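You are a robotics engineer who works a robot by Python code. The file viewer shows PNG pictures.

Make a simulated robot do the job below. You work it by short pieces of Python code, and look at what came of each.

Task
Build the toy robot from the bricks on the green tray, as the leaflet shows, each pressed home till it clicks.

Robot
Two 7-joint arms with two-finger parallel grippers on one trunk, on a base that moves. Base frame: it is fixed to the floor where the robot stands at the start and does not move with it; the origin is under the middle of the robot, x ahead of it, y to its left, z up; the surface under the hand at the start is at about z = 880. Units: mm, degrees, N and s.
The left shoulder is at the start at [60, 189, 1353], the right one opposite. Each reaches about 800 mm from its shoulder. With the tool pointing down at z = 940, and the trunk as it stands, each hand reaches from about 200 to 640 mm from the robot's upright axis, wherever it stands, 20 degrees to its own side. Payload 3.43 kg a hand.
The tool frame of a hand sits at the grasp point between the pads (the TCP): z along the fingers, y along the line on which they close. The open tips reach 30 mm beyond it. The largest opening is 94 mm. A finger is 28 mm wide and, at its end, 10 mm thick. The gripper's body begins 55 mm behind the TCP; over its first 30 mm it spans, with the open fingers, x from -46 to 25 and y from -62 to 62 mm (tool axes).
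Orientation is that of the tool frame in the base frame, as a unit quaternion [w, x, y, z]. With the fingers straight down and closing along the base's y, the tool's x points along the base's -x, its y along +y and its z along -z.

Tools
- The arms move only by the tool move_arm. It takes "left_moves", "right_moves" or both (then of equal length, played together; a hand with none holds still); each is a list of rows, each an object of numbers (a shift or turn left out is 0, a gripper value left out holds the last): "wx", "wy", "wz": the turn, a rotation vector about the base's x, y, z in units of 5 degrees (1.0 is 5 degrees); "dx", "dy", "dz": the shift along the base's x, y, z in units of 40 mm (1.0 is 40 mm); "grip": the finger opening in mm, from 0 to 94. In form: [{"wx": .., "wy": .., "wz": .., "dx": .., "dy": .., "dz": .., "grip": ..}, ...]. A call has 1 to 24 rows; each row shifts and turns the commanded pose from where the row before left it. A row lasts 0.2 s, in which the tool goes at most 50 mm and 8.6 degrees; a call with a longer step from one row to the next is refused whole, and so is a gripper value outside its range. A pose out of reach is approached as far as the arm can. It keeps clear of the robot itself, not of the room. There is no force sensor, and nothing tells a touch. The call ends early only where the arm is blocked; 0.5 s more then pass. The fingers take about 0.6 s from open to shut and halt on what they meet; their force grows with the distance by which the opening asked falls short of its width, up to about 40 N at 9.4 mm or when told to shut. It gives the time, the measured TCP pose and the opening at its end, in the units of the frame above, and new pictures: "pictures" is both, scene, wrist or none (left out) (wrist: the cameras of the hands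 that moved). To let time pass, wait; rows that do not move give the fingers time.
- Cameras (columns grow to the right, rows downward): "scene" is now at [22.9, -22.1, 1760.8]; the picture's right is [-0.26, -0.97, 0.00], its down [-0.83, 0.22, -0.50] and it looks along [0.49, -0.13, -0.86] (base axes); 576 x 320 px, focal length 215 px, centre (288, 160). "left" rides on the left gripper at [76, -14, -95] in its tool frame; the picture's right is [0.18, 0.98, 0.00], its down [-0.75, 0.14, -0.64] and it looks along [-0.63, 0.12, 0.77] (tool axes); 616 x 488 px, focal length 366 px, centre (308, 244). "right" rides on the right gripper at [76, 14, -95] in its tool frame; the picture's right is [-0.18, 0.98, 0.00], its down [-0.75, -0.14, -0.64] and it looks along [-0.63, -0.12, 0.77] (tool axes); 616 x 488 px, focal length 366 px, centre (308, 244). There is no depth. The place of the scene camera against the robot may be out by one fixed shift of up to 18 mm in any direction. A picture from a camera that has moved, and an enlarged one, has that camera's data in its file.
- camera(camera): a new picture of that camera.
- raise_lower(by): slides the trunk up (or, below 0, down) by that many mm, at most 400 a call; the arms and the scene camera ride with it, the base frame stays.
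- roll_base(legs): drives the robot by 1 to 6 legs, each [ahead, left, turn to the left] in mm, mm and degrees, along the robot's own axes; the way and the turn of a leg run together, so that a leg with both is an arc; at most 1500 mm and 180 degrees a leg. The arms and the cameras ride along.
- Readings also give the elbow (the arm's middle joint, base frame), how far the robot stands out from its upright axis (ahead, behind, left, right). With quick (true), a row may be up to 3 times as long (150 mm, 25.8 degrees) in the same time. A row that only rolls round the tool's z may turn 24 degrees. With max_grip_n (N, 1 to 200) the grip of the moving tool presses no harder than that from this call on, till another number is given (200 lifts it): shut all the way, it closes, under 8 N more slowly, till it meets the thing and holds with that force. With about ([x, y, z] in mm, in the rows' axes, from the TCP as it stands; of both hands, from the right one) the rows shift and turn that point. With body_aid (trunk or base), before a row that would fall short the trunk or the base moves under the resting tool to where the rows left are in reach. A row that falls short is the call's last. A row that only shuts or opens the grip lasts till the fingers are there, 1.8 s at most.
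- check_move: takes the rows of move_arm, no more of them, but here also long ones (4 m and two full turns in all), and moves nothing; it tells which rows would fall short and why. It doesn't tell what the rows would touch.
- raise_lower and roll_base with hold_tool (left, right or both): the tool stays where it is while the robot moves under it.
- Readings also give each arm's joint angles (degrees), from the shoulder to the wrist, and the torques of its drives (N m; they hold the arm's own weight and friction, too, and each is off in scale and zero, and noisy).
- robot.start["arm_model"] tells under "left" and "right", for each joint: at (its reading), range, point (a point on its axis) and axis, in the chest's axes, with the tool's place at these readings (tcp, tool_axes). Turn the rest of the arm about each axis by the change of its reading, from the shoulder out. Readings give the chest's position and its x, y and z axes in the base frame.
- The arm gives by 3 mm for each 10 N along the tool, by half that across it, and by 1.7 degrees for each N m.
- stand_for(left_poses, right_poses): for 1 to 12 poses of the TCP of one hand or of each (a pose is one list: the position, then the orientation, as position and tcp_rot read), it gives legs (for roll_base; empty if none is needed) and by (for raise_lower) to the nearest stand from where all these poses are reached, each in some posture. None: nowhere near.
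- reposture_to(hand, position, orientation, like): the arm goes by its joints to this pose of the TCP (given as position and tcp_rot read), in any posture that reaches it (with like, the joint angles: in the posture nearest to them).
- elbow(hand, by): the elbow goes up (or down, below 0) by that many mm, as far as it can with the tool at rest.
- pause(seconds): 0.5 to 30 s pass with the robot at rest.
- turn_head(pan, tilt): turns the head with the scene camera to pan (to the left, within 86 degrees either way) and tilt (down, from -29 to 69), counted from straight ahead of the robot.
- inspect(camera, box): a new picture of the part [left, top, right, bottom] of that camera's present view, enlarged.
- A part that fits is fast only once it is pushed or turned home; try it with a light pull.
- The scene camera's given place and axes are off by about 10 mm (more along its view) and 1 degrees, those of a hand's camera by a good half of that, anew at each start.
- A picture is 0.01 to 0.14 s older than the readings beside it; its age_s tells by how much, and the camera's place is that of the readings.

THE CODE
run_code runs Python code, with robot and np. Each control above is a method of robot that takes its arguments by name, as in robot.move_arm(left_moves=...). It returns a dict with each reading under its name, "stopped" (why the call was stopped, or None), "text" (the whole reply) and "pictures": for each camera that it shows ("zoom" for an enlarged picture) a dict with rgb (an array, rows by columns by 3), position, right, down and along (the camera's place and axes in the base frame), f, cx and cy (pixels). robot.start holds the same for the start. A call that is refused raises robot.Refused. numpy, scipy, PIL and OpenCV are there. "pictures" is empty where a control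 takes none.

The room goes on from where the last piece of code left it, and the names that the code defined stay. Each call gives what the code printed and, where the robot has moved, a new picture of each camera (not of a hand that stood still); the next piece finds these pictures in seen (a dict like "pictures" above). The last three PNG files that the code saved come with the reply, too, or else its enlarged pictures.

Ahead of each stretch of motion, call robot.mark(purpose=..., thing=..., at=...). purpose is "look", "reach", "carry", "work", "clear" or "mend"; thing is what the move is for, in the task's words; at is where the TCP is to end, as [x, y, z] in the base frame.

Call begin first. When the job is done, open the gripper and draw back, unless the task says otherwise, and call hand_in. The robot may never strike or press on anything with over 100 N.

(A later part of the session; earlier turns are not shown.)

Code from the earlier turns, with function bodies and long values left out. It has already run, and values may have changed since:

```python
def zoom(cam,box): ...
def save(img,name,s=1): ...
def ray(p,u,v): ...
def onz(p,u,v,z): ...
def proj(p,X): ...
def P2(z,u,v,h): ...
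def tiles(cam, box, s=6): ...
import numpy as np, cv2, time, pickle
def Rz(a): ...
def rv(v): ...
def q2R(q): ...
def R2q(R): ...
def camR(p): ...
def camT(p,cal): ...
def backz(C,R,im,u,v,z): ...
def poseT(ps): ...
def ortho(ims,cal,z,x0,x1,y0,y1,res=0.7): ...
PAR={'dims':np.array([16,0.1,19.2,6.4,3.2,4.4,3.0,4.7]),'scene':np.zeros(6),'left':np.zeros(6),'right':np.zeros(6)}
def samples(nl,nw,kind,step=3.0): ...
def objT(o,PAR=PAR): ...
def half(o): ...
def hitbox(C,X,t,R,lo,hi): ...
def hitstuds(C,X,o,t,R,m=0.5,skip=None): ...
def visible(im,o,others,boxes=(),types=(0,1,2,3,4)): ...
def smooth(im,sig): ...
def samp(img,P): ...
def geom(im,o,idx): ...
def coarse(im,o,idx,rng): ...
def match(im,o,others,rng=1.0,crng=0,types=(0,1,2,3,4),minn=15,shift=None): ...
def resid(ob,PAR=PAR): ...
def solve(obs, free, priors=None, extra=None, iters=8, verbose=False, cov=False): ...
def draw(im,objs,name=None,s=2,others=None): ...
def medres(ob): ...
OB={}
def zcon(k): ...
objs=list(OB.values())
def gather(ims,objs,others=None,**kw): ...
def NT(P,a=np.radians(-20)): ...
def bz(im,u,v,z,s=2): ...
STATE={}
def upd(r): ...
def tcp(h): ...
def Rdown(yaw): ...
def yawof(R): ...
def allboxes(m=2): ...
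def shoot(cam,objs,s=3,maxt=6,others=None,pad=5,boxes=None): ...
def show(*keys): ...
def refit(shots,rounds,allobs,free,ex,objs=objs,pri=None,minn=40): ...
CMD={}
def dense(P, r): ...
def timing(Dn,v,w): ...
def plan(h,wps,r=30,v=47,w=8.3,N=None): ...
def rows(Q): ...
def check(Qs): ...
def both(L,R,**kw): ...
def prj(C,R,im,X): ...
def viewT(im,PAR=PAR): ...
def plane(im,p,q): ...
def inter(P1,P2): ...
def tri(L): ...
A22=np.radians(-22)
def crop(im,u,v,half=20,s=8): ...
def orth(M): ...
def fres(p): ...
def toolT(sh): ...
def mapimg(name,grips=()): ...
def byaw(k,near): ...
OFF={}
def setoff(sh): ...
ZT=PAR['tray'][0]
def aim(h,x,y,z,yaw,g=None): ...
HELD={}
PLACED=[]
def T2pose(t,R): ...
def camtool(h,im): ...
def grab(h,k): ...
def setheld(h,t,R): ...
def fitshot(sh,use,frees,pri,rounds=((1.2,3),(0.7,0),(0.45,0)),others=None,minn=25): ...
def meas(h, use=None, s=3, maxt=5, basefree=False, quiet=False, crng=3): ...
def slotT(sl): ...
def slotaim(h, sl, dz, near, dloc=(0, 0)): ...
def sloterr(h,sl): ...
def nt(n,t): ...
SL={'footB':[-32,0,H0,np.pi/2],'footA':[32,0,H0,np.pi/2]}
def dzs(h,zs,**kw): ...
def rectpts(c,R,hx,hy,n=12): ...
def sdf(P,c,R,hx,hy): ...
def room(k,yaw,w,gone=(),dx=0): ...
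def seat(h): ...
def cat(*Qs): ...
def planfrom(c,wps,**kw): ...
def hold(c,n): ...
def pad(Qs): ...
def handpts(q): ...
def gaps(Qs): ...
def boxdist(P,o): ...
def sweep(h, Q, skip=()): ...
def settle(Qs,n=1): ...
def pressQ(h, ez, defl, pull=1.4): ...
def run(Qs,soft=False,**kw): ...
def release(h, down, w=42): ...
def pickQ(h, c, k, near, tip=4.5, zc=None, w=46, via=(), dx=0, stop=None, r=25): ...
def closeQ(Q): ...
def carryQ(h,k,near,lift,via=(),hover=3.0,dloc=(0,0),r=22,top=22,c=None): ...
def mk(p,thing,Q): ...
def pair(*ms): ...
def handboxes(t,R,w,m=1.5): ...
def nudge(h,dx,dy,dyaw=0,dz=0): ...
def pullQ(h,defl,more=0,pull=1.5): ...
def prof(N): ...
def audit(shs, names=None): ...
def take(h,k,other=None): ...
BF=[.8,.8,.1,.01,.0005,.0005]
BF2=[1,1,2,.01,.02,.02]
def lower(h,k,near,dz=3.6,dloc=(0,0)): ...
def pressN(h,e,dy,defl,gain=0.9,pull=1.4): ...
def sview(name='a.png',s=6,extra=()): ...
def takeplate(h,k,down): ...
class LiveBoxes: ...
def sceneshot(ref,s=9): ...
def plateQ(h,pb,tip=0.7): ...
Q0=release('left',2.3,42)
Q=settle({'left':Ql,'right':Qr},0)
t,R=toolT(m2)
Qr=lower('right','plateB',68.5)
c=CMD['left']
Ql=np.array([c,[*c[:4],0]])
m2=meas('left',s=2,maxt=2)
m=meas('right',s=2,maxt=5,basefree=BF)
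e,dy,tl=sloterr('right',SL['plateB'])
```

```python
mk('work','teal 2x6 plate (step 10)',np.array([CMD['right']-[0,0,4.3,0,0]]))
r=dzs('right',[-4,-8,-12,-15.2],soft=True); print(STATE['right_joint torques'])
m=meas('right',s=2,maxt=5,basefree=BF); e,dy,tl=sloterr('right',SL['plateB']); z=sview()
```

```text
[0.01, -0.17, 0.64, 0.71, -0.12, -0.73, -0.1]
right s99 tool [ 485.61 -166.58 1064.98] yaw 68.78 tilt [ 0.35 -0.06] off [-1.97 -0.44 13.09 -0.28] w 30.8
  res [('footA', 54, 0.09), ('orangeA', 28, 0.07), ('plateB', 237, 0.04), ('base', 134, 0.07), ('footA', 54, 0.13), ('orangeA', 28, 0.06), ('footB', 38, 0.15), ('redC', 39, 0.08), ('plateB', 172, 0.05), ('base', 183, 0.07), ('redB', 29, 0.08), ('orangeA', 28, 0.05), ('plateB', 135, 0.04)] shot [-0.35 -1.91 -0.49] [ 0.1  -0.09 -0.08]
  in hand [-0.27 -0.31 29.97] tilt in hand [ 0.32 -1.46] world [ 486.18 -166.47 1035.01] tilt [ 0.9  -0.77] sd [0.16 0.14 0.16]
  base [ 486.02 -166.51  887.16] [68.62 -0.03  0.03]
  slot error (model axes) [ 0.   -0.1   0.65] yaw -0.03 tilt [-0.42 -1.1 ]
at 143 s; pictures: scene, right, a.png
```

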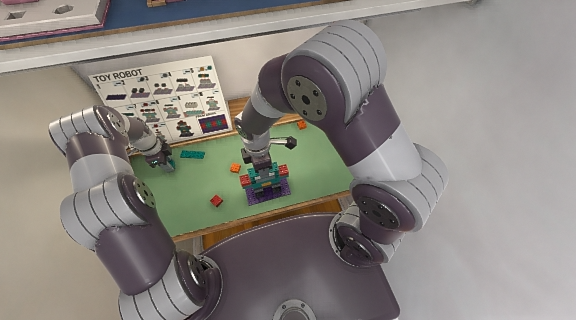

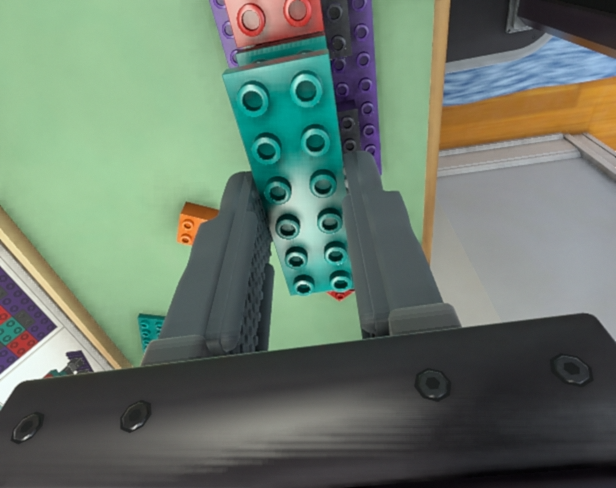

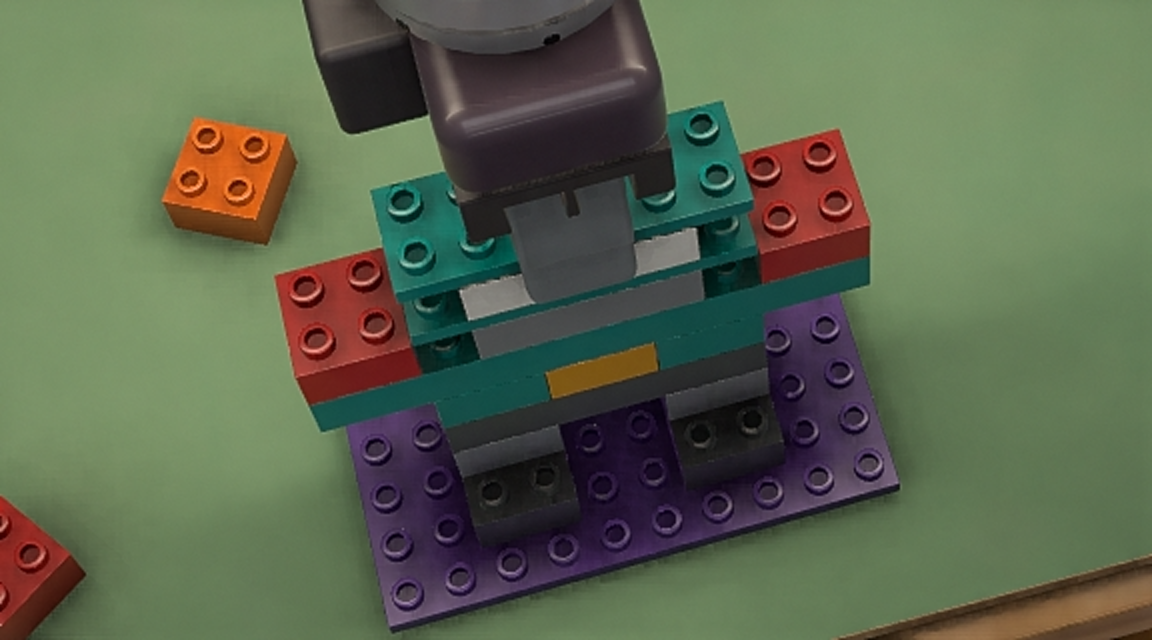

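```python
c=CMD['right'].copy(); Qr=np.array([c]+[c+[0,0,z,0,0] for z in (5,10,12.6,13.7)])
c=CMD['left']; Ql=plan('left',[[c[0],c[1],964],[*nt(560,275),1090,-111.4]],r=22,v=43)
print(check({'left':Ql}),gaps({'left':Ql,'right':Qr})); sweep('left',Ql)
mk('work','teal 2x6 plate (step 10)',Qr)
r=run({'left':Ql,'right':Qr},soft=True); show()
m=meas('right',s=2,maxt=5,basefree=BF2); e,dy,tl=sloterr('right',SL['plateB']); z=sview()
```

```text
every row is in reach [274, 273, 256, 230, 206, 184, 165, 151, 144, 141]
left plateA:24 plateA:31 plateA:58 plateA:86 plateA:113 redB:139 redB:140 redB:144 redB:148
left [ 621.9   43.9 1089. ] yaw -111.35 tilt [ 0.03 -0.25] w 30.7 j [6.5, 7.5, 25.4, 111.6, 0.3, 35.3, -96.5] elbow [440.2, 93.2, 1496.6]
right [ 486.9 -166.2 1065.7] yaw 69.06 tilt [-0.19 -0.13] w 30.8 j [-31.9, 8.8, 29.4, 110.4, -0.2, 31.6, -58.6] elbow [318.2, -195.9, 1480.7]
t 144.9 base [184.0, -25.0, -21.6] chest [185.3, -24.7, 1223.5]
right s100 tool [ 486.44 -167.5  1065.97] yaw 68.95 tilt [-0.26 -0.08] off [-1.14 -1.36  0.38 -0.1 ] w 30.8
  res [('footA', 53, 0.11), ('orangeA', 26, 0.05), ('plateB', 238, 0.04), ('base', 134, 0.07), ('footA', 52, 0.1), ('orangeA', 25, 0.06), ('footB', 37, 0.15), ('redC', 39, 0.07), ('plateB', 172, 0.05), ('base', 182, 0.07), ('redB', 34, 0.14), ('orangeA', 26, 0.06), ('plateB', 137, 0.03)] shot [ 0.27 -1.33  0.14] [-0.02  0.01 -0.09]
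  in hand [-0.28 -0.3  30.  ] tilt in hand [ 0.33 -1.53] world [ 486.68 -167.39 1035.96] tilt [ 1.57 -0.77] sd [0.22 0.18 0.24]
  base [ 485.23 -167.57  887.84] [68.73 -0.08  0.6 ]
  slot error (model axes) [-0.07  0.08  0.93] yaw 0.06 tilt [-0.44 -1.21]
at 145 s; pictures: scene, left, a.png
```

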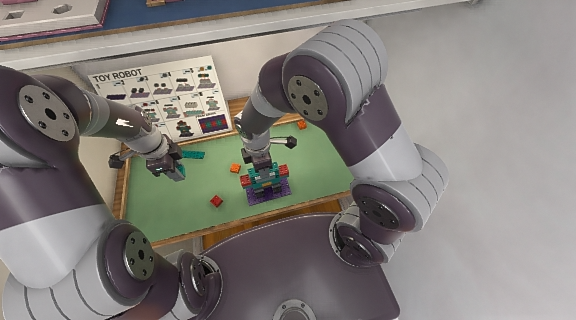

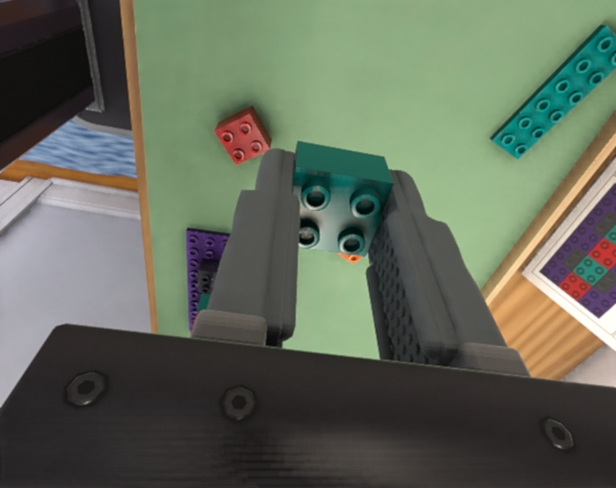

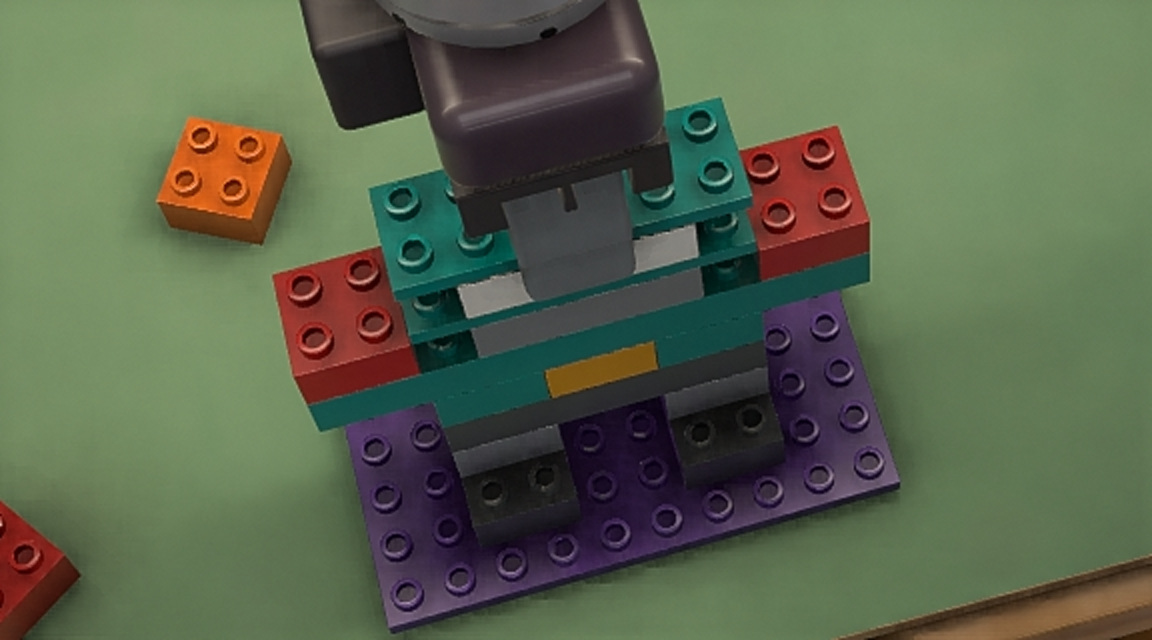

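```python
c=CMD['right'].copy(); Qr=np.array([c,c+[0,0,-0.9,0,0],[*(c[:4]+[0,0,-0.9,0]),42]])
mk('clear','teal 2x6 plate (step 10)',Qr)
r=run({'right':Qr})
PAR['base'][:]=[486.2,-166.9,ZT,PAR['base'][3],0,0]
m=meas('right',s=2,maxt=5,basefree=BF); e,dy,tl=sloterr('right',SL['plateB']); z=sview()
```

```text
right s101 tool [ 486.26 -167.72 1066.05] yaw 69.03 tilt [-0.15 -0.05] off [-1.32 -1.58  1.36 -0.03] w 41.6
  res [('footA', 60, 0.11), ('redB', 27, 0.16), ('plateB', 272, 0.05), ('base', 149, 0.08), ('footA', 61, 0.1), ('footB', 37, 0.17), ('redC', 36, 0.07), ('plateB', 193, 0.05), ('base', 201, 0.08), ('redB', 52, 0.13), ('plateB', 161, 0.04)] shot [-0.19 -1.55 -0.38] [ 0.02 -0.15 -0.02]
  in hand [ 0.08  0.44 30.93] tilt in hand [ 0.41 -1.12] world [ 485.74 -167.66 1035.12] tilt [ 1.05 -0.74] sd [0.22 0.22 0.19]
  base [ 485.6  -167.63  887.14] [68.91 -0.02  0.03]
  slot error (model axes) [-0.06 -0.08  0.78] yaw -0.02 tilt [-0.34 -1.22]
at 146 s; pictures: scene, right, a.png
```

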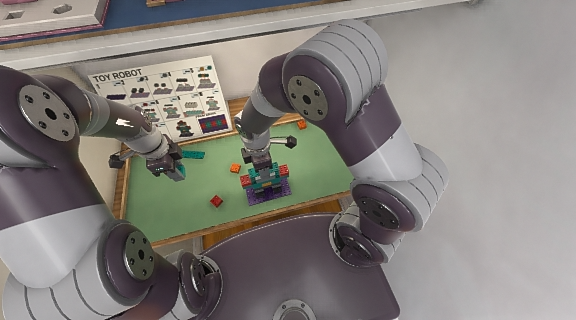

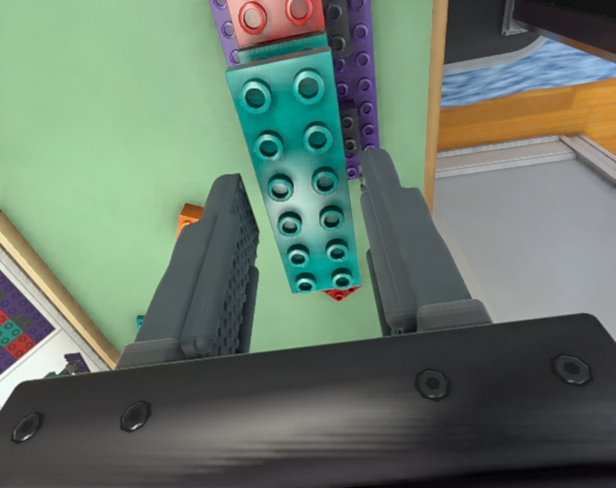

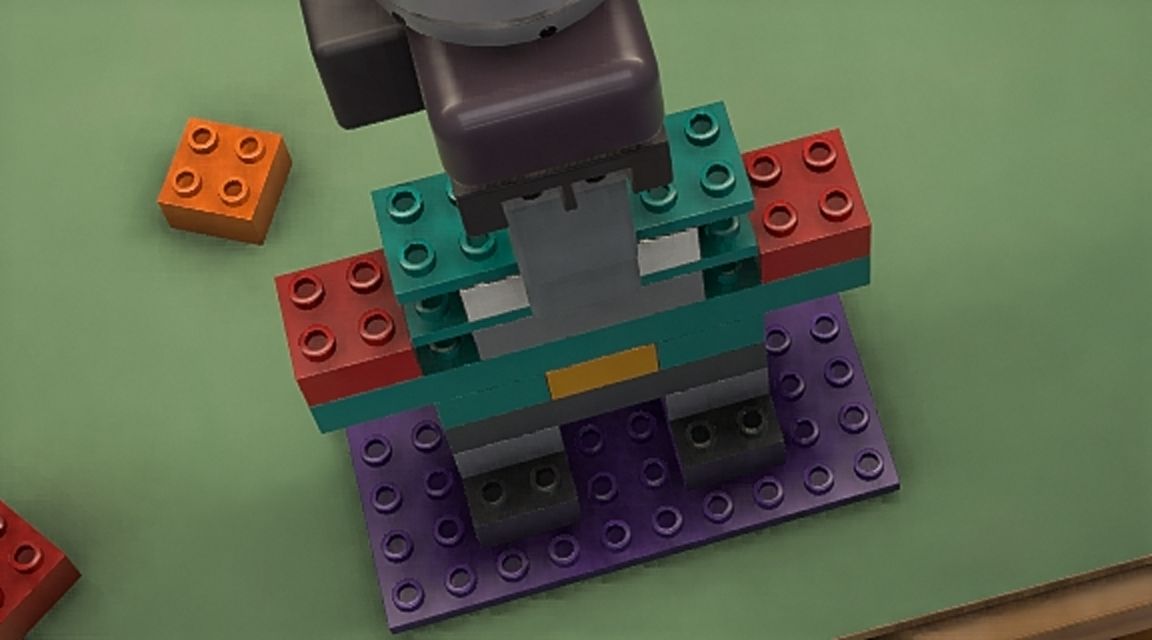

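```python
Rm=poseT(PAR['base'])[1]; t,R=toolT(m); ts=slotT(SL['plateB'])[0]
c=CMD['right'].copy(); d=ts-t; zc=ts[2]+0.8+10.7+30.6-t[2]   # rise at which the tips meet the studs
print(d,zc)
up=c+[d[0],d[1],zc+3.5,0,0]
Qr=np.array([c,c+[0,0,8,0,0],up,[*up[:4],6]]); c2=Qr[-1]
Qr=np.vstack([Qr]+[c2+[0,0,-z_,0,0] for z_ in (3.5,8,12.5,16.5)])
mk('work','teal 2x6 plate (step 10)',np.array([up-[0,0,4.3,0,0]]))
r=run({'right':Qr},soft=True); print(STATE['right_joint torques'],STATE['right_width'])
HELD['right']['t']=np.array([0,0,41.3])
m=meas('right',s=2,maxt=5,basefree=BF); e,dy,tl=sloterr('right',SL['plateB']); draw(m['ims'][0],objs,'b.png',1); z=sview()
```

```text
[ -0.57778368   0.14328966 -31.70802956] 10.391970442535694
[0.0, 0.36, 0.59, 0.51, -0.04, -0.93, -0.04] 5.4
right s102 tool [ 485.05 -166.91 1075.61] yaw 68.96 tilt [ 0.09 -0.09] off [-1.95 -0.92 13.52 -0.1 ] w 5.4
  res [('footA', 65, 0.09), ('orangeA', 119, 0.07), ('footB', 38, 0.16), ('redC', 36, 0.08), ('plateB', 110, 0.06), ('base', 244, 0.09), ('plateA', 295, 0.15), ('orangeA', 121, 0.07)] shot [-0.2  -0.63 -1.36] [ 0.03 -0.02  0.03]
  in hand [ 0.17 -1.01 41.51] tilt in hand [-0.26 -0.66] world [ 486.   -167.5  1034.09] tilt [0.62 0.09] sd [0.16 0.13 0.37]
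  base [ 485.7  -167.56  887.13] [68.94 -0.04  0.05]
  slot error (model axes) [ 0.03 -0.17 -0.23] yaw -0.05 tilt [ 0.25 -0.51]
at 148 s; pictures: scene, right, b.png, a.png
```

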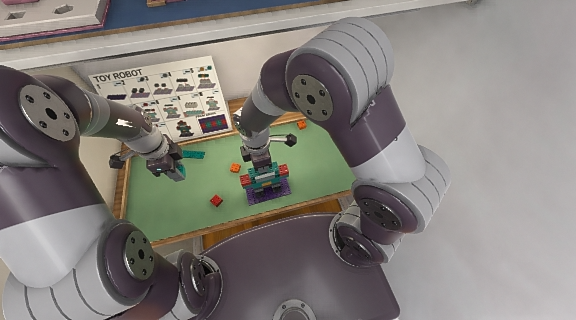

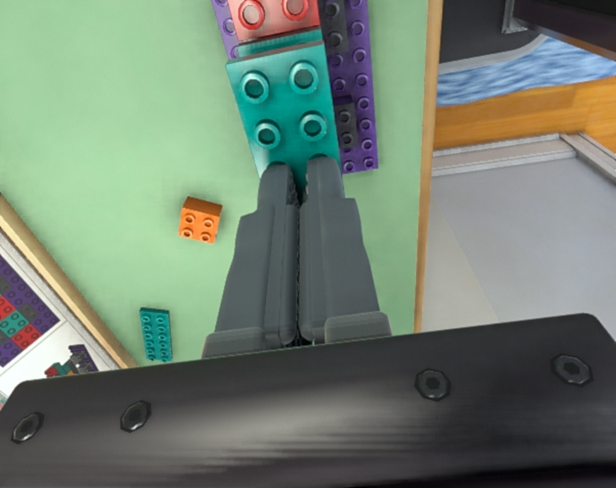

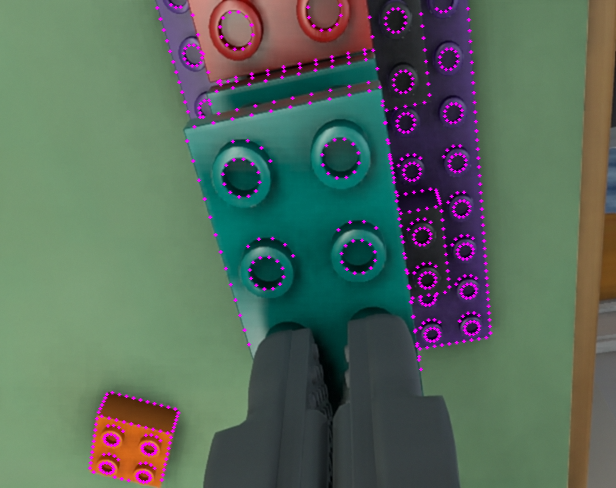

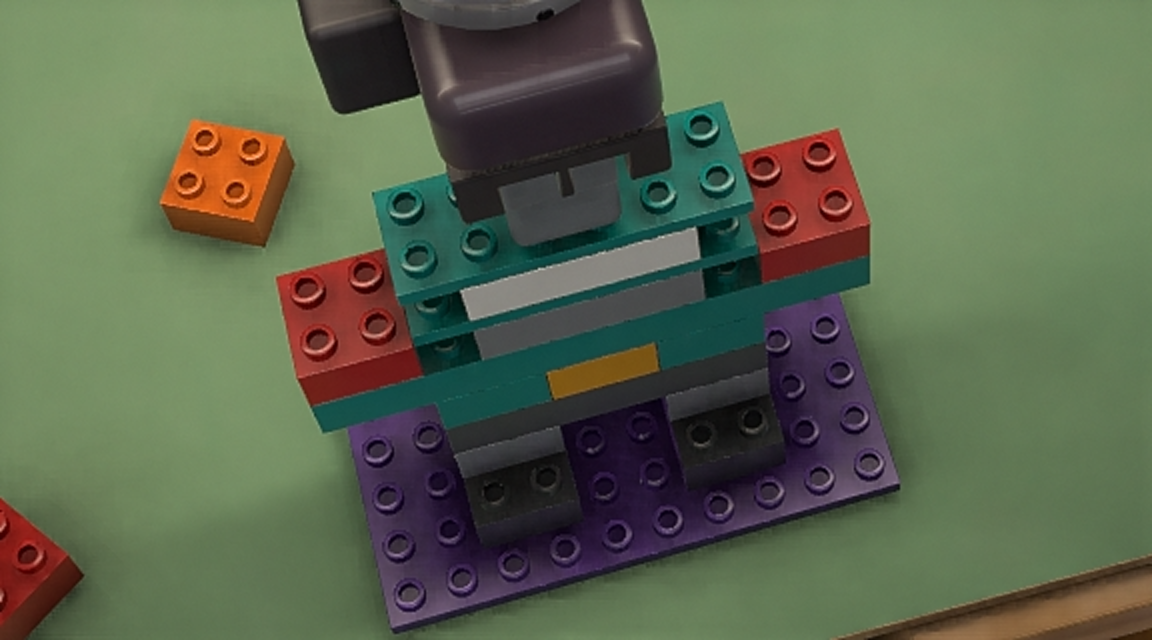

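```python
seat('right'); OFF['right']=np.array([-0.6,-0.5,1.0,0.0]); OFF['left']=np.array([0.4,-1.7,-1.1,-0.05])
c=CMD['right'].copy(); Q0=np.array([c,c+[0,0,8,0,0],c+[0,0,22,0,0],[*(c[:4]+[0,0,36,0]),42]])
Qr=cat(Q0,pickQ('right',Q0[-1],'orangeB',-17,zc=None,w=42,via=[[*nt(560,-70),1080,38],[*nt(670,-150),1000,0]],r=30))
Ql=cat(hold(CMD['left'],8),carryQ('left','tealB',-111.1,None,via=[[*nt(530,140),1106]],top=20,r=40))
Q=settle({'left':Ql,'right':Qr},0)
print(check(Q),gaps(Q)); sweep('left',Q['left']); sweep('right',Q['right'],skip=['orangeB'])
def shelfgap(h,Q):
    # worst case: highest elbow the arm can take, forearm and wrist against the shelf's lower front edge
    sh=np.array([240.,235. if h=='left' else -143.,STATE['chest position'][2]]); out=[]
    for q in Q:
        w=NT(q[:3],A22)+[0,0,205]; hz=np.hypot(*(w-sh)[:2]); dz=w[2]-sh[2]; D=np.hypot(hz,dz)
        a_=min((321.5**2-272.6**2+D*D)/(2*D),321.5); b_=np.sqrt(321.5**2-a_*a_)
        eh,ez=(a_*hz-b_*dz)/D,(a_*dz+b_*hz)/D; e_=sh+np.array([*((w-sh)[:2]/hz*eh),ez])
        P=np.linspace(e_,w,20); out.append(int(np.hypot(np.maximum(590-P[:,0],0),np.maximum(1390-P[:,2],0)).min()-50))
    return out
print(shelfgap('right',Q['right']),shelfgap('left',Q['left']))
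```

```text
every row is in reach [142, 141, 140, 140, 152, 174, 194, 215, 233, 228, 206, 192, 186, 192, 202, 201, 197, 197]
left redB:149 redB:149 redB:149 redB:149 redB:149 redB:149 redB:149 redB:149 redA:140 redA:107 redA:78 plateB:57 plateB:28 plateB:24 plateB:23 plateB:9 plateB:3
right white:-0 plateB:-0 plateB:14 plateB:22 plateB:17 plateB:13 plateB:10 plateB:20 redC:36 redC:55 redC:77 redC:97 redC:119 redC:141 redC:158 redC:166 redC:166
[76, 74, 69, 62, 59, 53, 46, 39, 31, 22, 15, 9, 5, 5, 14, 32, 42, 45] [32, 32, 32, 32, 32, 32, 32, 32, 32, 34, 38, 42, 46, 51, 56, 60, 68, 71]
at 148 s; pictures: scene
```

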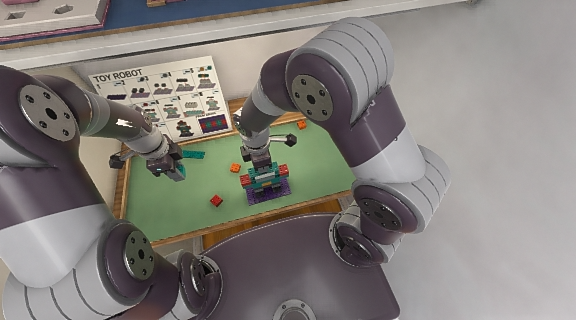

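```python
Qr=cat(Q0,pickQ('right',Q0[-1],'orangeB',-17,zc=None,w=42,via=[[*nt(545,-75),1088,45],[*nt(625,-160),975,8]],r=30))
Ql=cat(hold(CMD['left'],8),carryQ('left','tealB',-111.1,None,via=[[*nt(530,140),1106]],top=20,r=40))
Q=settle({'left':Ql,'right':Qr},0)
print(check(Q),gaps(Q),shelfgap('right',Q['right'])); sweep('right',Q['right'],skip=['orangeB'])
assert min(shelfgap('right',Q['right']))>10
mk('carry','teal 2x2 brick (between the eyes)',Ql)
r=run(Q); show()
FOCUS={'right':'orangeB'}; m2=meas('right',s=2,maxt=2,use=['orangeB']); t,R=toolT(m2); print((PAR['orangeB'][:3]-t)@R)
m=meas('left',s=2,maxt=5,basefree=BF); sloterr('left',SL['tealB'])
save(np.hstack([draw(m['full'],objs,s=1),m2['full']['rgb']]),'b.png'); z=sview()
```

```text
every row is in reach [142, 141, 140, 140, 156, 187, 215, 238, 253, 252, 233, 219, 207, 202, 203, 201, 197, 197] [76, 74, 69, 62, 59, 53, 48, 42, 38, 32, 26, 20, 13, 9, 15, 32, 42, 45]
right white:-0 plateB:-0 plateB:14 plateB:23 plateB:19 plateB:17 plateB:22 redC:28 redC:36 redC:56 redC:72 redC:82 redC:111 redC:141 redC:158 redC:166 redC:166
Traceback (most recent call last):
  File "code98", line 6, in <module>
    assert min(shelfgap('right',Q['right']))>10
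           ^^^^^^^^^^^^^^^^^^^^^^^^^^^^^^^^^^^^
AssertionError
at 148 s; pictures: scene
```

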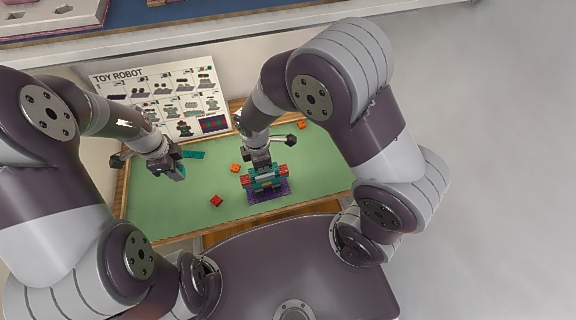

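```python
y_=byaw('orangeB',-17); g=aim('right',*PAR['orangeB'][:2],ZT+34.5,y_,42)
Qr=cat(Q0,planfrom(Q0[-1],[[*nt(545,-75),1088,45],[*nt(625,-160),958,8],[g[0],g[1],953,g[3]],g],r=[30,30,12],v=45))
Q=settle({'left':Ql,'right':Qr},0)
print(check(Q),gaps(Q),shelfgap('right',Q['right'])); sweep('right',Q['right'])
assert min(shelfgap('right',Q['right']))>10
mk('carry','teal 2x2 brick (between the eyes)',Ql)
r=run(Q); show()
FOCUS={'right':'orangeB'}; m2=meas('right',s=2,maxt=2,use=['orangeB']); t,R=toolT(m2); print((PAR['orangeB'][:3]-t)@R)
m=meas('left',s=2,maxt=5,basefree=BF); sloterr('left',SL['tealB'])
save(np.hstack([draw(m['full'],objs,s=1),m2['full']['rgb']]),'b.png'); z=sview()
```

```text
every row is in reach [142, 141, 140, 140, 156, 187, 214, 237, 252, 251, 232, 221, 210, 200, 198, 201, 197, 197] [76, 74, 69, 62, 59, 53, 47, 43, 40, 34, 27, 21, 15, 12, 17, 32, 42, 45]
right white:-0 plateB:-0 plateB:14 plateB:23 plateB:19 plateB:17 plateB:21 redC:25 redC:33 redC:53 redC:64 orangeB:70 orangeB:36 orangeB:15 orangeB:8 orangeB:5 orangeB:5
left [ 485.5 -168.3 1082.2] yaw -110.68 tilt [ 0.07 -0.09] w 30.7 j [-37.9, 11.3, 25.1, 107.4, -0.2, 36.0, -51.1] elbow [386.8, -3.3, 1487.7]
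right [ 631.6 -454.8  922. ] yaw -17.02 tilt [-0.06  0.36] w 42.3 j [5.1, 61.3, 16.9, 57.8, 0.4, 44.0, -10.1] elbow [438.3, -361.9, 1300.6]
t 152.3 base [184.0, -25.0, -21.6] chest [187.0, -26.4, 1224.2]
right s103 tool [ 631.63 -455.41  920.48] yaw -17.01 tilt [-0.16  0.44] off [-0.93  0.28 -0.18  0.03] w 42.3
  res [('orangeB', 120, 0.04)] shot [-0.62 -0.92  0.34] [-0.02  0.02  0.  ]
[-0.71105453 -0.86568144 33.30969353]
left s104 tool [ 484.4  -167.   1082.58] yaw -110.87 tilt [ 0.17 -0.08] off [-1.07 -0.95 -0.85 -0.02] w 30.7
  res [('tealB', 96, 0.03), ('footB', 64, 0.06), ('plateB', 120, 0.09), ('plateC', 32, 0.05), ('base', 177, 0.06), ('tealB', 79, 0.04), ('footA', 32, 0.18), ('footB', 64, 0.08), ('plateB', 109, 0.09), ('plateC', 37, 0.05), ('base', 190, 0.07)] shot [ 0.81 -0.78 -0.59] [-0.05 -0.1   0.01]
  in hand [ 0.04  0.12 34.52] tilt in hand [0.04 0.09] world [ 484.63 -167.05 1048.06] tilt [-0.07  0.09] sd [0.53 0.53 0.2 ]
  base [ 484.56 -166.47  887.17] [68.79  0.    0.01]
  slot error (model axes) [-0.52 -0.24  7.29] yaw 0.22 tilt [0.06 0.11]
at 152 s; pictures: scene, right, left, b.png, a.png
```

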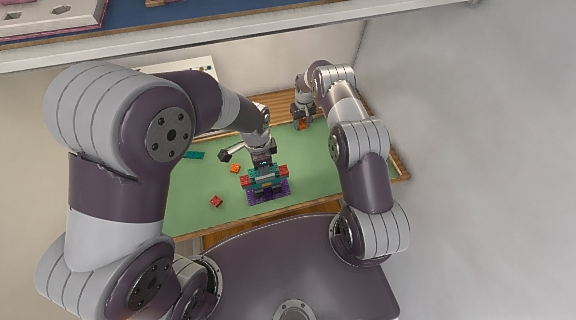

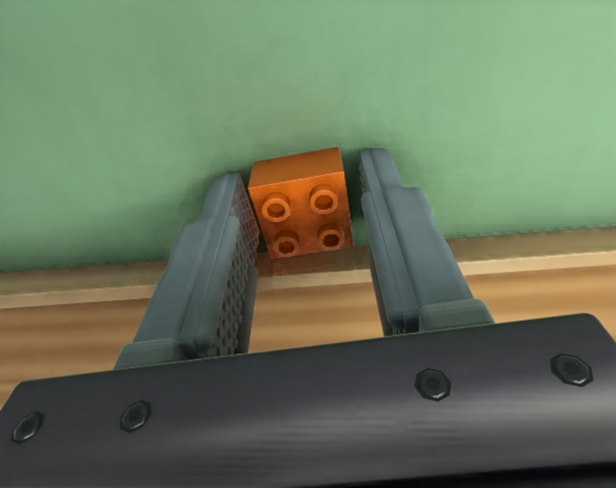

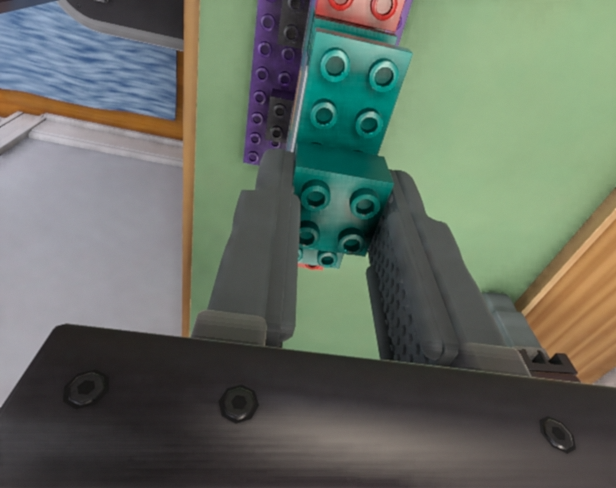

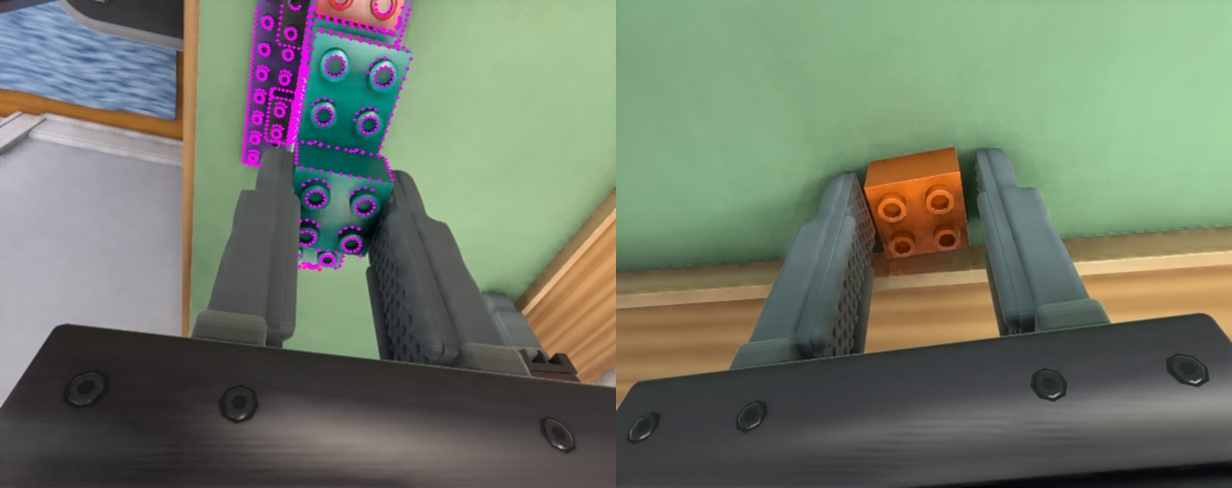

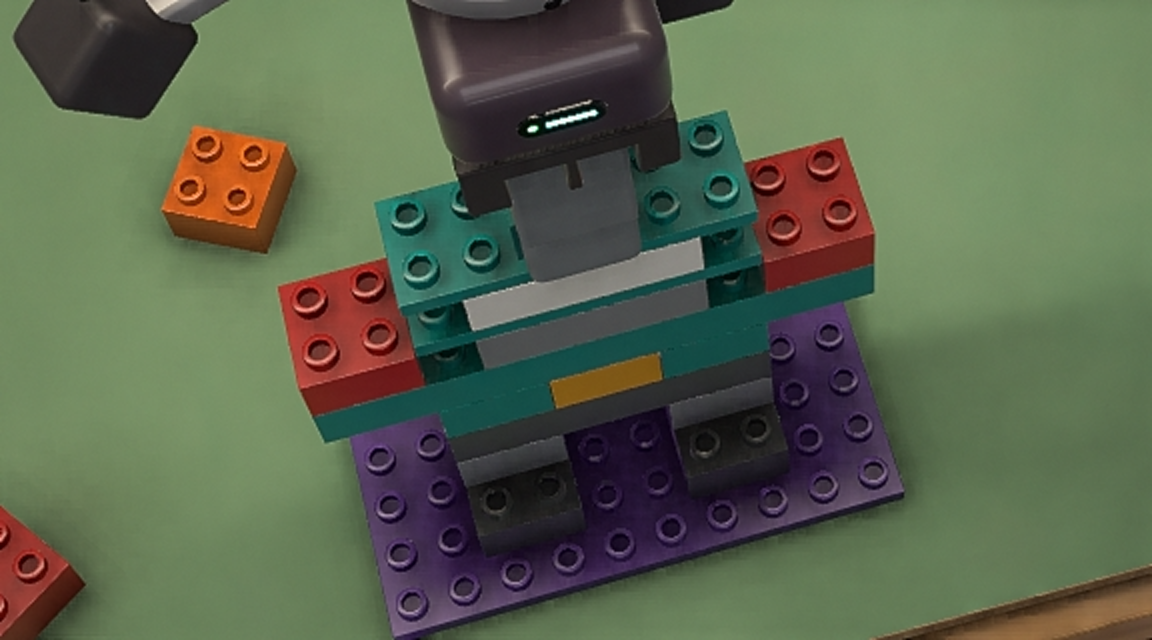

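```python
Ql=lower('left','tealB',-111.1); c=CMD['right']; Qr=np.array([c,[*c[:4],0]])
mk('work','teal 2x2 brick (between the eyes)',Ql)
r=run({'left':Ql,'right':Qr}); grab('right','orangeB'); FOCUS={}
m2=meas('right',s=2,maxt=2)
m=meas('left',s=2,maxt=5,basefree=BF); e,dy,tl=sloterr('left',SL['tealB']); draw(m['ims'][0],objs,'a.png',1)
```

```text
right s105 tool [ 632.71 -455.11  920.5 ] yaw -16.90 tilt [0.03 0.43] off [ 0.15  0.58 -0.16  0.13] w 30.6
  res [('orangeB', 95, 0.03)] shot [-0.01 -0.01  0.02] [ 0.  0. -0.]
  in hand [-0.89 -0.4  33.97] tilt in hand [0.37 0.29] world [ 633.46 -455.5   886.52] tilt [-0.3  -0.04] sd [0.71 0.71 0.71]
left s106 tool [ 484.52 -167.32 1078.78] yaw -110.91 tilt [ 0.18 -0.02] off [-1.02 -1.8  -0.96  0.17] w 30.7
  res [('tealB', 94, 0.04), ('footB', 59, 0.07), ('plateB', 110, 0.1), ('plateC', 34, 0.03), ('base', 174, 0.08), ('tealB', 78, 0.04), ('footA', 29, 0.15), ('redA', 26, 0.14), ('footB', 59, 0.07), ('plateB', 104, 0.1), ('plateC', 37, 0.04), ('base', 185, 0.07)] shot [-0.17  0.41 -0.71] [-0.02  0.   -0.  ]
  in hand [ 0.1   0.07 34.45] tilt in hand [-0.01  0.14] world [ 484.74 -167.26 1044.33] tilt [-0.05 -0.04] sd [0.53 0.54 0.21]
  base [ 484.79 -167.05  887.17] [68.75  0.01  0.  ]
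  slot error (model axes) [-0.2  -0.01  3.55] yaw 0.21 tilt [-0.04  0.04]
at 153 s; pictures: scene, right, left, a.png
```

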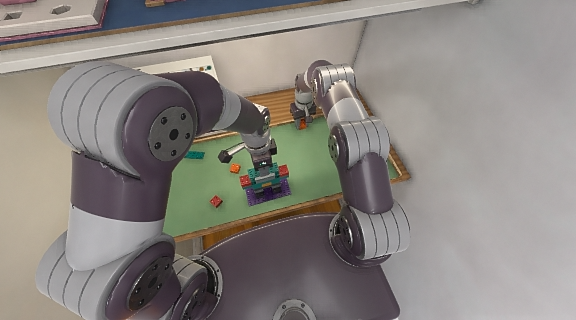

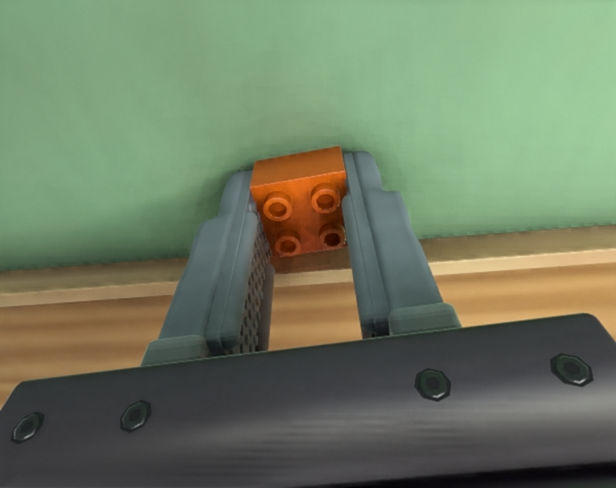

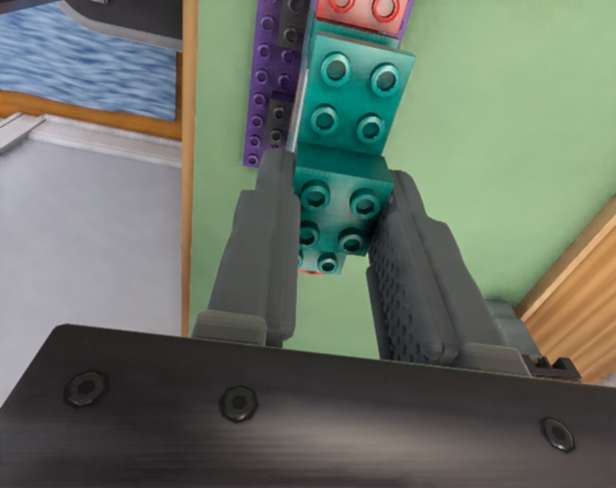

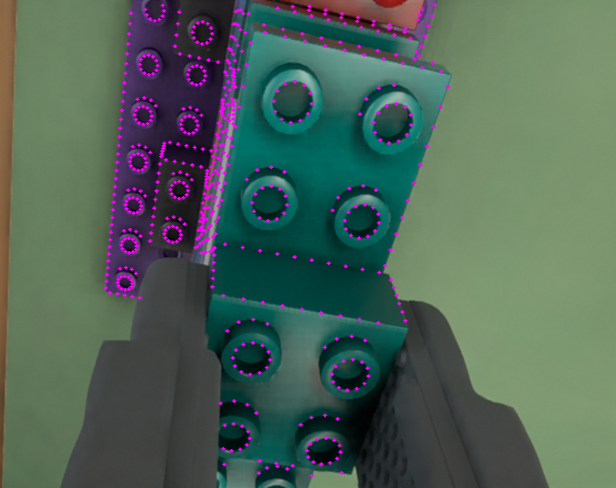

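```python
Ql=pressN('left',e,dy,8.5,pull=2.0)
OFF['right']=np.array([-1.2,-0.4,1.0,0.0])
c=CMD['right']; Qr=plan('right',[[c[0],c[1],948],[*nt(630,-200),975,25],[*nt(540,-200),1095,68.8]],r=[12,35],v=43)
print(check({'right':Qr}),gaps({'left':Ql,'right':Qr}),shelfgap('right',Qr)); sweep('right',Qr)
assert min(shelfgap('right',Qr))>8
mk('work','teal 2x2 brick (between the eyes)',Ql)
r=run({'left':Ql,'right':Qr},soft=True); show()
m=meas('left',s=2,maxt=5,basefree=BF2); e,dy,tl=sloterr('left',SL['tealB']); z=sview()
```

```text
every row is in reach [197, 195, 180, 162, 144, 131, 122, 116, 113, 114, 119, 121, 120, 120] [45, 32, 18, 12, 11, 13, 17, 23, 28, 34, 39, 42, 44, 44]
right redC:167 redC:162 redC:159 redC:142 redC:132 redC:118 redC:104 redC:103 redC:108 redC:124 redC:132 redC:136 redC:139
left [ 486.2 -167.5 1077.5] yaw -110.68 tilt [ 0.07 -0.09] w 30.7 j [-37.7, 11.9, 25.7, 107.3, -0.2, 34.9, -51.3] elbow [391.4, -6.9, 1483.3]
right [ 425.5 -387.2 1096. ] yaw 68.90 tilt [-0.04  0.25] w 30.6 j [11.2, 1.8, 28.8, 113.8, 0.2, 35.7, -101.9] elbow [268.6, -287.3, 1502.5]
t 156.0 base [184.0, -25.0, -21.6] chest [185.6, -27.5, 1222.6]
left s107 tool [ 483.27 -166.91 1077.51] yaw -110.82 tilt [ 0.1  -0.04] off [-2.27 -1.39 -0.68  0.25] w 30.7
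  res [('tealB', 98, 0.05), ('footB', 59, 0.08), ('plateB', 109, 0.09), ('plateC', 36, 0.06), ('base', 173, 0.07), ('tealB', 82, 0.04), ('footA', 30, 0.17), ('redA', 28, 0.16), ('footB', 59, 0.08), ('plateB', 104, 0.09), ('plateC', 37, 0.05), ('base', 184, 0.08), ('tealB', 92, 0.04), ('plateB', 30, 0.05), ('base', 28, 0.04)] shot [ 0.82 -0.44 -0.33] [-0.02 -0.04  0.01]
  in hand [ 0.12  0.06 34.42] tilt in hand [-0.03  0.13] world [ 483.43 -166.85 1043.09] tilt [ 0.01 -0.04] sd [0.57 0.57 0.66]
  base [ 483.02 -166.13  889.82] [68.92  0.2   0.16]
  slot error (model axes) [-0.18 -0.07 -0.33] yaw 0.15 tilt [0.09 0.19]
at 156 s; pictures: scene, right, a.png
```

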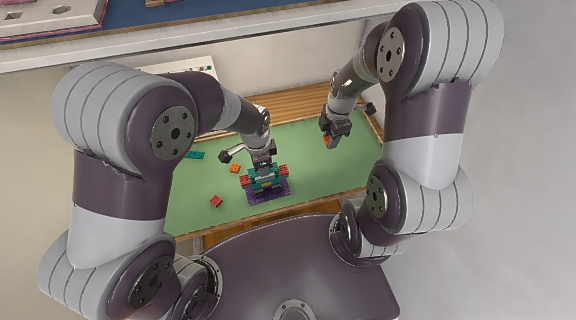

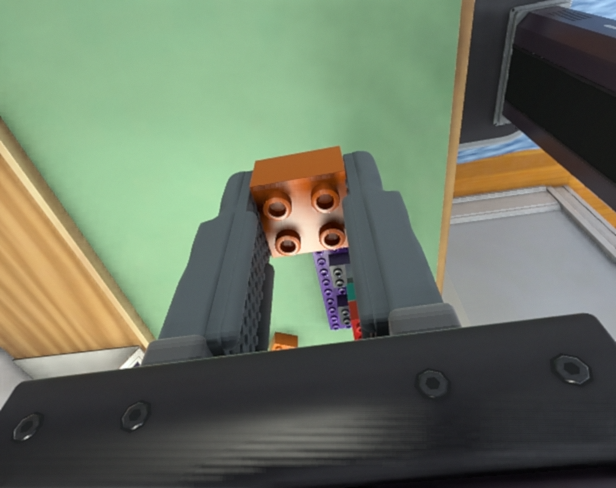

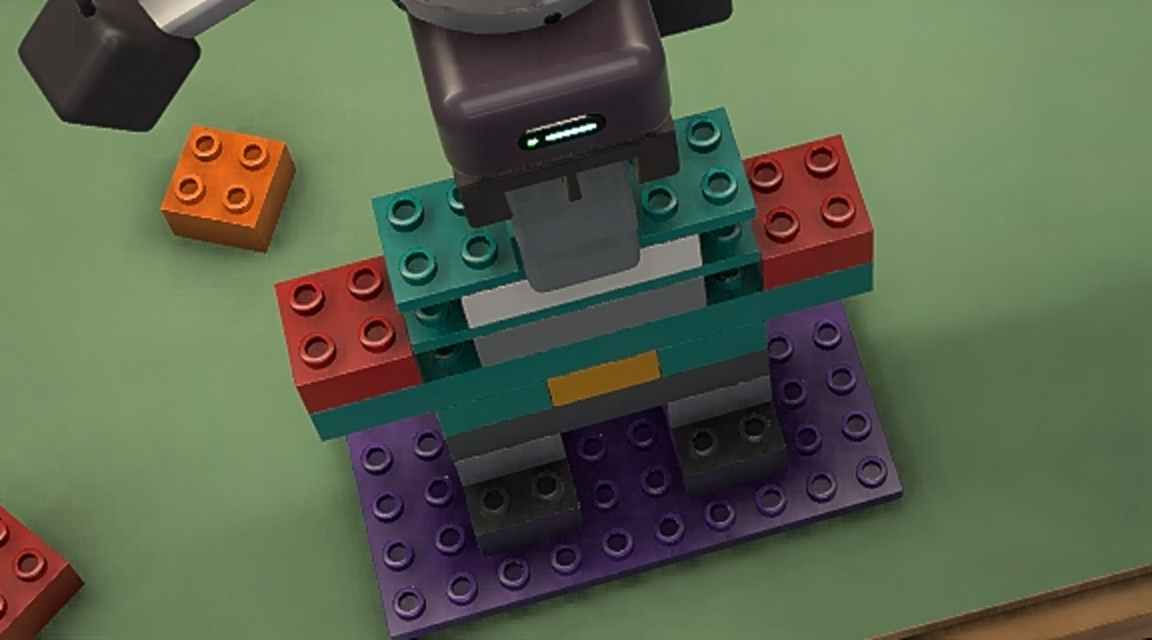

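```python
OFF['left']=np.array([0.6,-1.9,-1.1,-0.05])
Q0=release('left',2.3,42); PAR['base'][:2]=[485.3,-166.8]
Ql=cat(Q0,pickQ('left',Q0[-1],'orangeA',-140,zc=1112,w=42,via=[[*nt(605,125),1075,-132]],r=24))
print(check({'left':Ql}),gaps({'left':Ql}),shelfgap('left',Ql)); sweep('left',Ql,skip=['orangeA'])
def bodygap(h,Q):
    out=[]
    for q in Q:
        P,r_=handpts(q); out.append(int(min((boxdist(P[2:],OB[k])-r_[2:]).min() for k in PLACED)))
    return out
print(bodygap('left',Ql))
```

```text
every row is in reach [120, 120, 120, 120, 143, 170, 197, 215, 220, 225, 226, 227, 228] [73, 74, 74, 64, 43, 31, 19, 17, 23, 26, 26, 26, 26]
left tealB:-1 tealB:-1 tealB:4 tealB:2 tealB:6 plateB:17 plateB:46 plateB:45 redA:28 redA:22 redA:23 beam:23
[49, 46, 46, 66, 71, 66, 73, 68, 48, 34, 26, 25, 25]
at 156 s; pictures: scene
```

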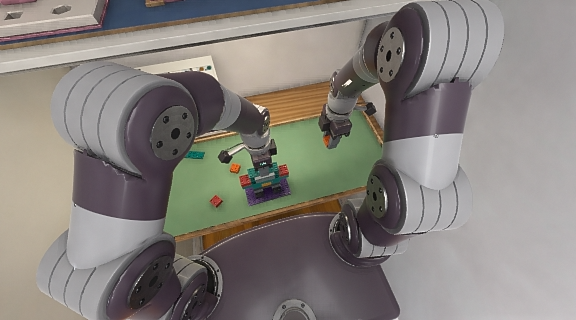

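```python
Ql=cat(Q0,pickQ('left',Q0[-1],'orangeA',-140,zc=1122,w=42,via=[[*nt(600,130),1075,-132]],r=20))
print(check({'left':Ql}),shelfgap('left',Ql),bodygap('left',Ql)); sweep('left',Ql,skip=['orangeA'])
mk('reach','orange 2x2 brick (left eye)',Ql)
r=run({'left':Ql}); show()
FOCUS={'left':'orangeA'}; m=meas('left',s=2,maxt=2,use=['orangeA']); t,R=toolT(m); print((PAR['orangeA'][:3]-t)@R); z=sview()
```

```text
every row is in reach [73, 74, 74, 64, 43, 32, 22, 18, 24, 26, 26, 26, 26] [49, 46, 46, 67, 82, 72, 74, 73, 50, 35, 26, 25, 25]
left tealB:-1 tealB:-1 tealB:4 tealB:6 tealB:13 plateB:20 plateB:41 plateB:48 redA:30 redA:22 redA:23 beam:23
left [ 627.3 -115.9  921.7] yaw -139.87 tilt [0.11 0.04] w 41.3 j [-15.7, 40.1, 30.5, 87.4, 0.1, 21.8, -102.4] elbow [520.4, -34.5, 1363.5]
right [ 425.6 -387.  1096. ] yaw 68.81 tilt [-0.06  0.09] w 30.6 j [11.3, 1.7, 28.8, 113.9, 0.2, 35.6, -101.8] elbow [269.6, -284.5, 1500.8]
t 158.9 base [184.0, -25.0, -21.6] chest [186.9, -26.3, 1224.2]
left s108 tool [ 627.64 -115.55  921.33] yaw -139.79 tilt [ 0.07 -0.05] off [ 1.07 -2.11 -1.43  0.09] w 41.3
  res [('orangeA', 122, 0.05)] shot [ 0.77 -0.6  -0.36] [-0.02 -0.01  0.02]
[-0.23657606 -0.51920451 34.17257267]
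at 159 s; pictures: scene, left, a.png
```

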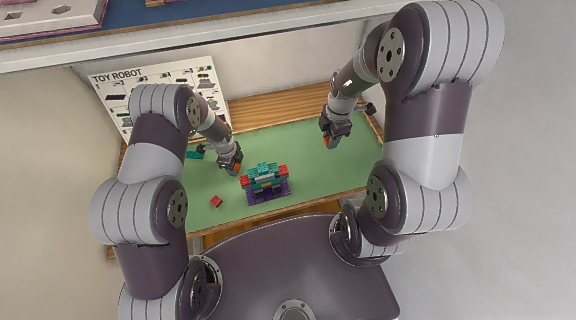

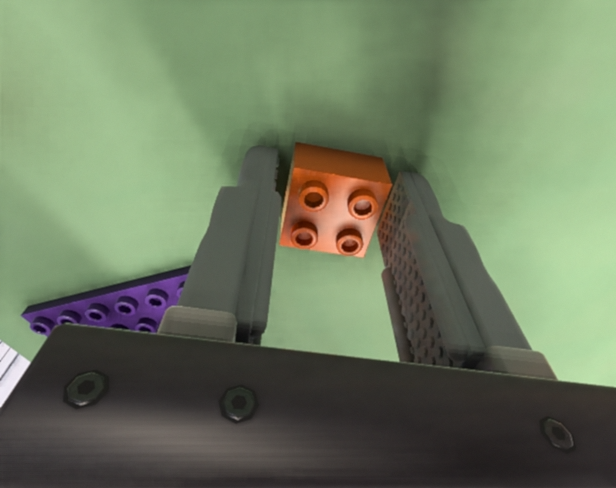

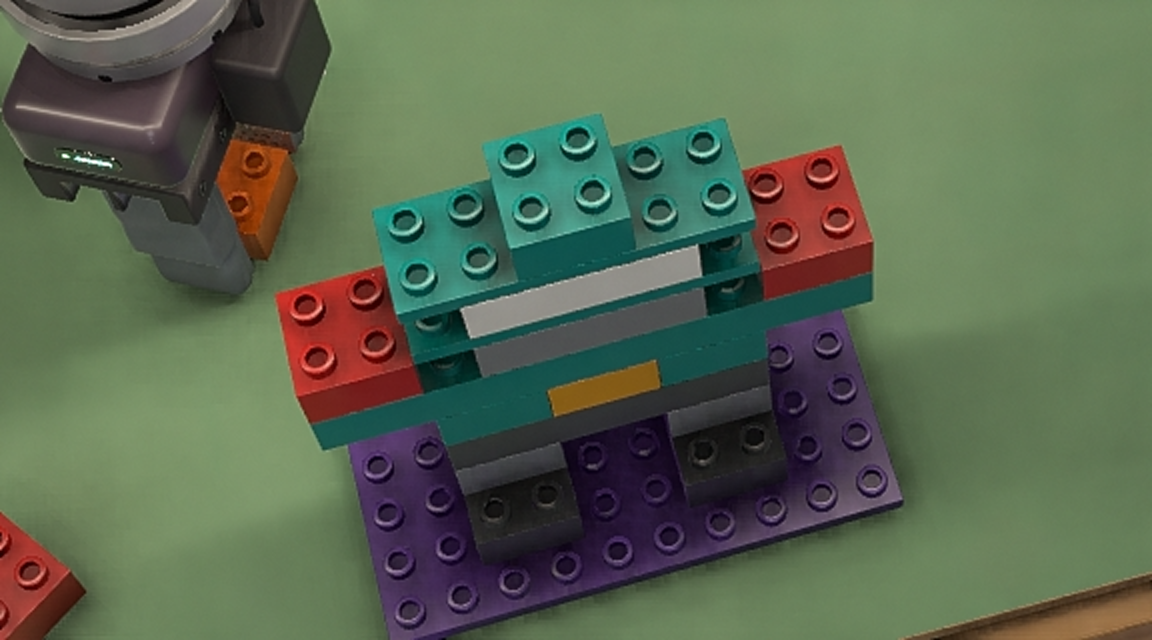

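```python
m=take('left','orangeA')
OFF['left']=np.array([0.0,-1.6,-1.0,0.1])
c=CMD['left']
Ql=carryQ('left','orangeA',-111.1,1000,via=[[*nt(585,125),1080,-128],[*nt(520,85),1104,-112]],dloc=(3.2,0),top=20,r=24)
print(check({'left':Ql}),gaps({'left':Ql}),shelfgap('left',Ql),bodygap('left',Ql)); sweep('left',Ql)
assert min(bodygap('left',Ql))>15
mk('carry','orange 2x2 brick (left eye)',Ql)
r=run({'left':Ql})
m=meas('left',s=2,maxt=5,basefree=BF); sloterr('left',SL['orangeA']); draw(m['full'],objs,'a.png',1)
```

```text
left s109 tool [ 626.54 -115.68  921.78] yaw -139.72 tilt [-0.04  0.07] off [-0.02 -2.24 -0.98  0.16] w 31.0
  res [('orangeA', 96, 0.05), ('base', 158, 0.05)] shot [-0.02 -0.57 -0.18] [0.01 0.03 0.08]
  in hand [-0.63  0.02 33.91] tilt in hand [0.06 0.27] world [ 626.05 -116.05  887.86] tilt [ 0.26 -0.23] sd [0.29 0.23 0.33]
every row is in reach [228, 226, 226, 219, 214, 204, 184, 163, 156, 156] [25, 26, 24, 23, 22, 29, 46, 59, 69, 71] [25, 26, 39, 51, 66, 77, 75, 75, 60, 54]
left redA:23 redA:23 redA:40 redA:45 plateB:34 plateB:18 tealB:12 tealB:4 plateB:3
left s110 tool [ 497.44 -134.22 1082.  ] yaw -112.03 tilt [0.02 0.03] off [-0.73 -2.45 -1.07 -0.06] w 31.0
  res [('footA', 61, 0.1), ('redA', 111, 0.09), ('orangeA', 97, 0.04), ('beam', 38, 0.09), ('plateC', 47, 0.06), ('base', 247, 0.08), ('footA', 59, 0.1), ('redA', 118, 0.08), ('orangeA', 77, 0.04), ('beam', 47, 0.09), ('plateC', 47, 0.06), ('base', 306, 0.08), ('tealB', 57, 0.04), ('orangeA', 79, 0.05)] shot [ 0.24  0.03 -0.38] [ 0.01 -0.1   0.01]
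  in hand [-0.6  -0.09 33.83] tilt in hand [-0.    0.48] world [ 497.15 -134.73 1048.17] tilt [ 0.43 -0.21] sd [0.52 0.53 0.17]
  base [ 484.95 -166.86  887.17] [68.72 -0.    0.02]
  slot error (model axes) [2.35 0.34 7.41] yaw -0.15 tilt [-0.04 -0.46]
at 162 s; pictures: scene, left, a.png
```

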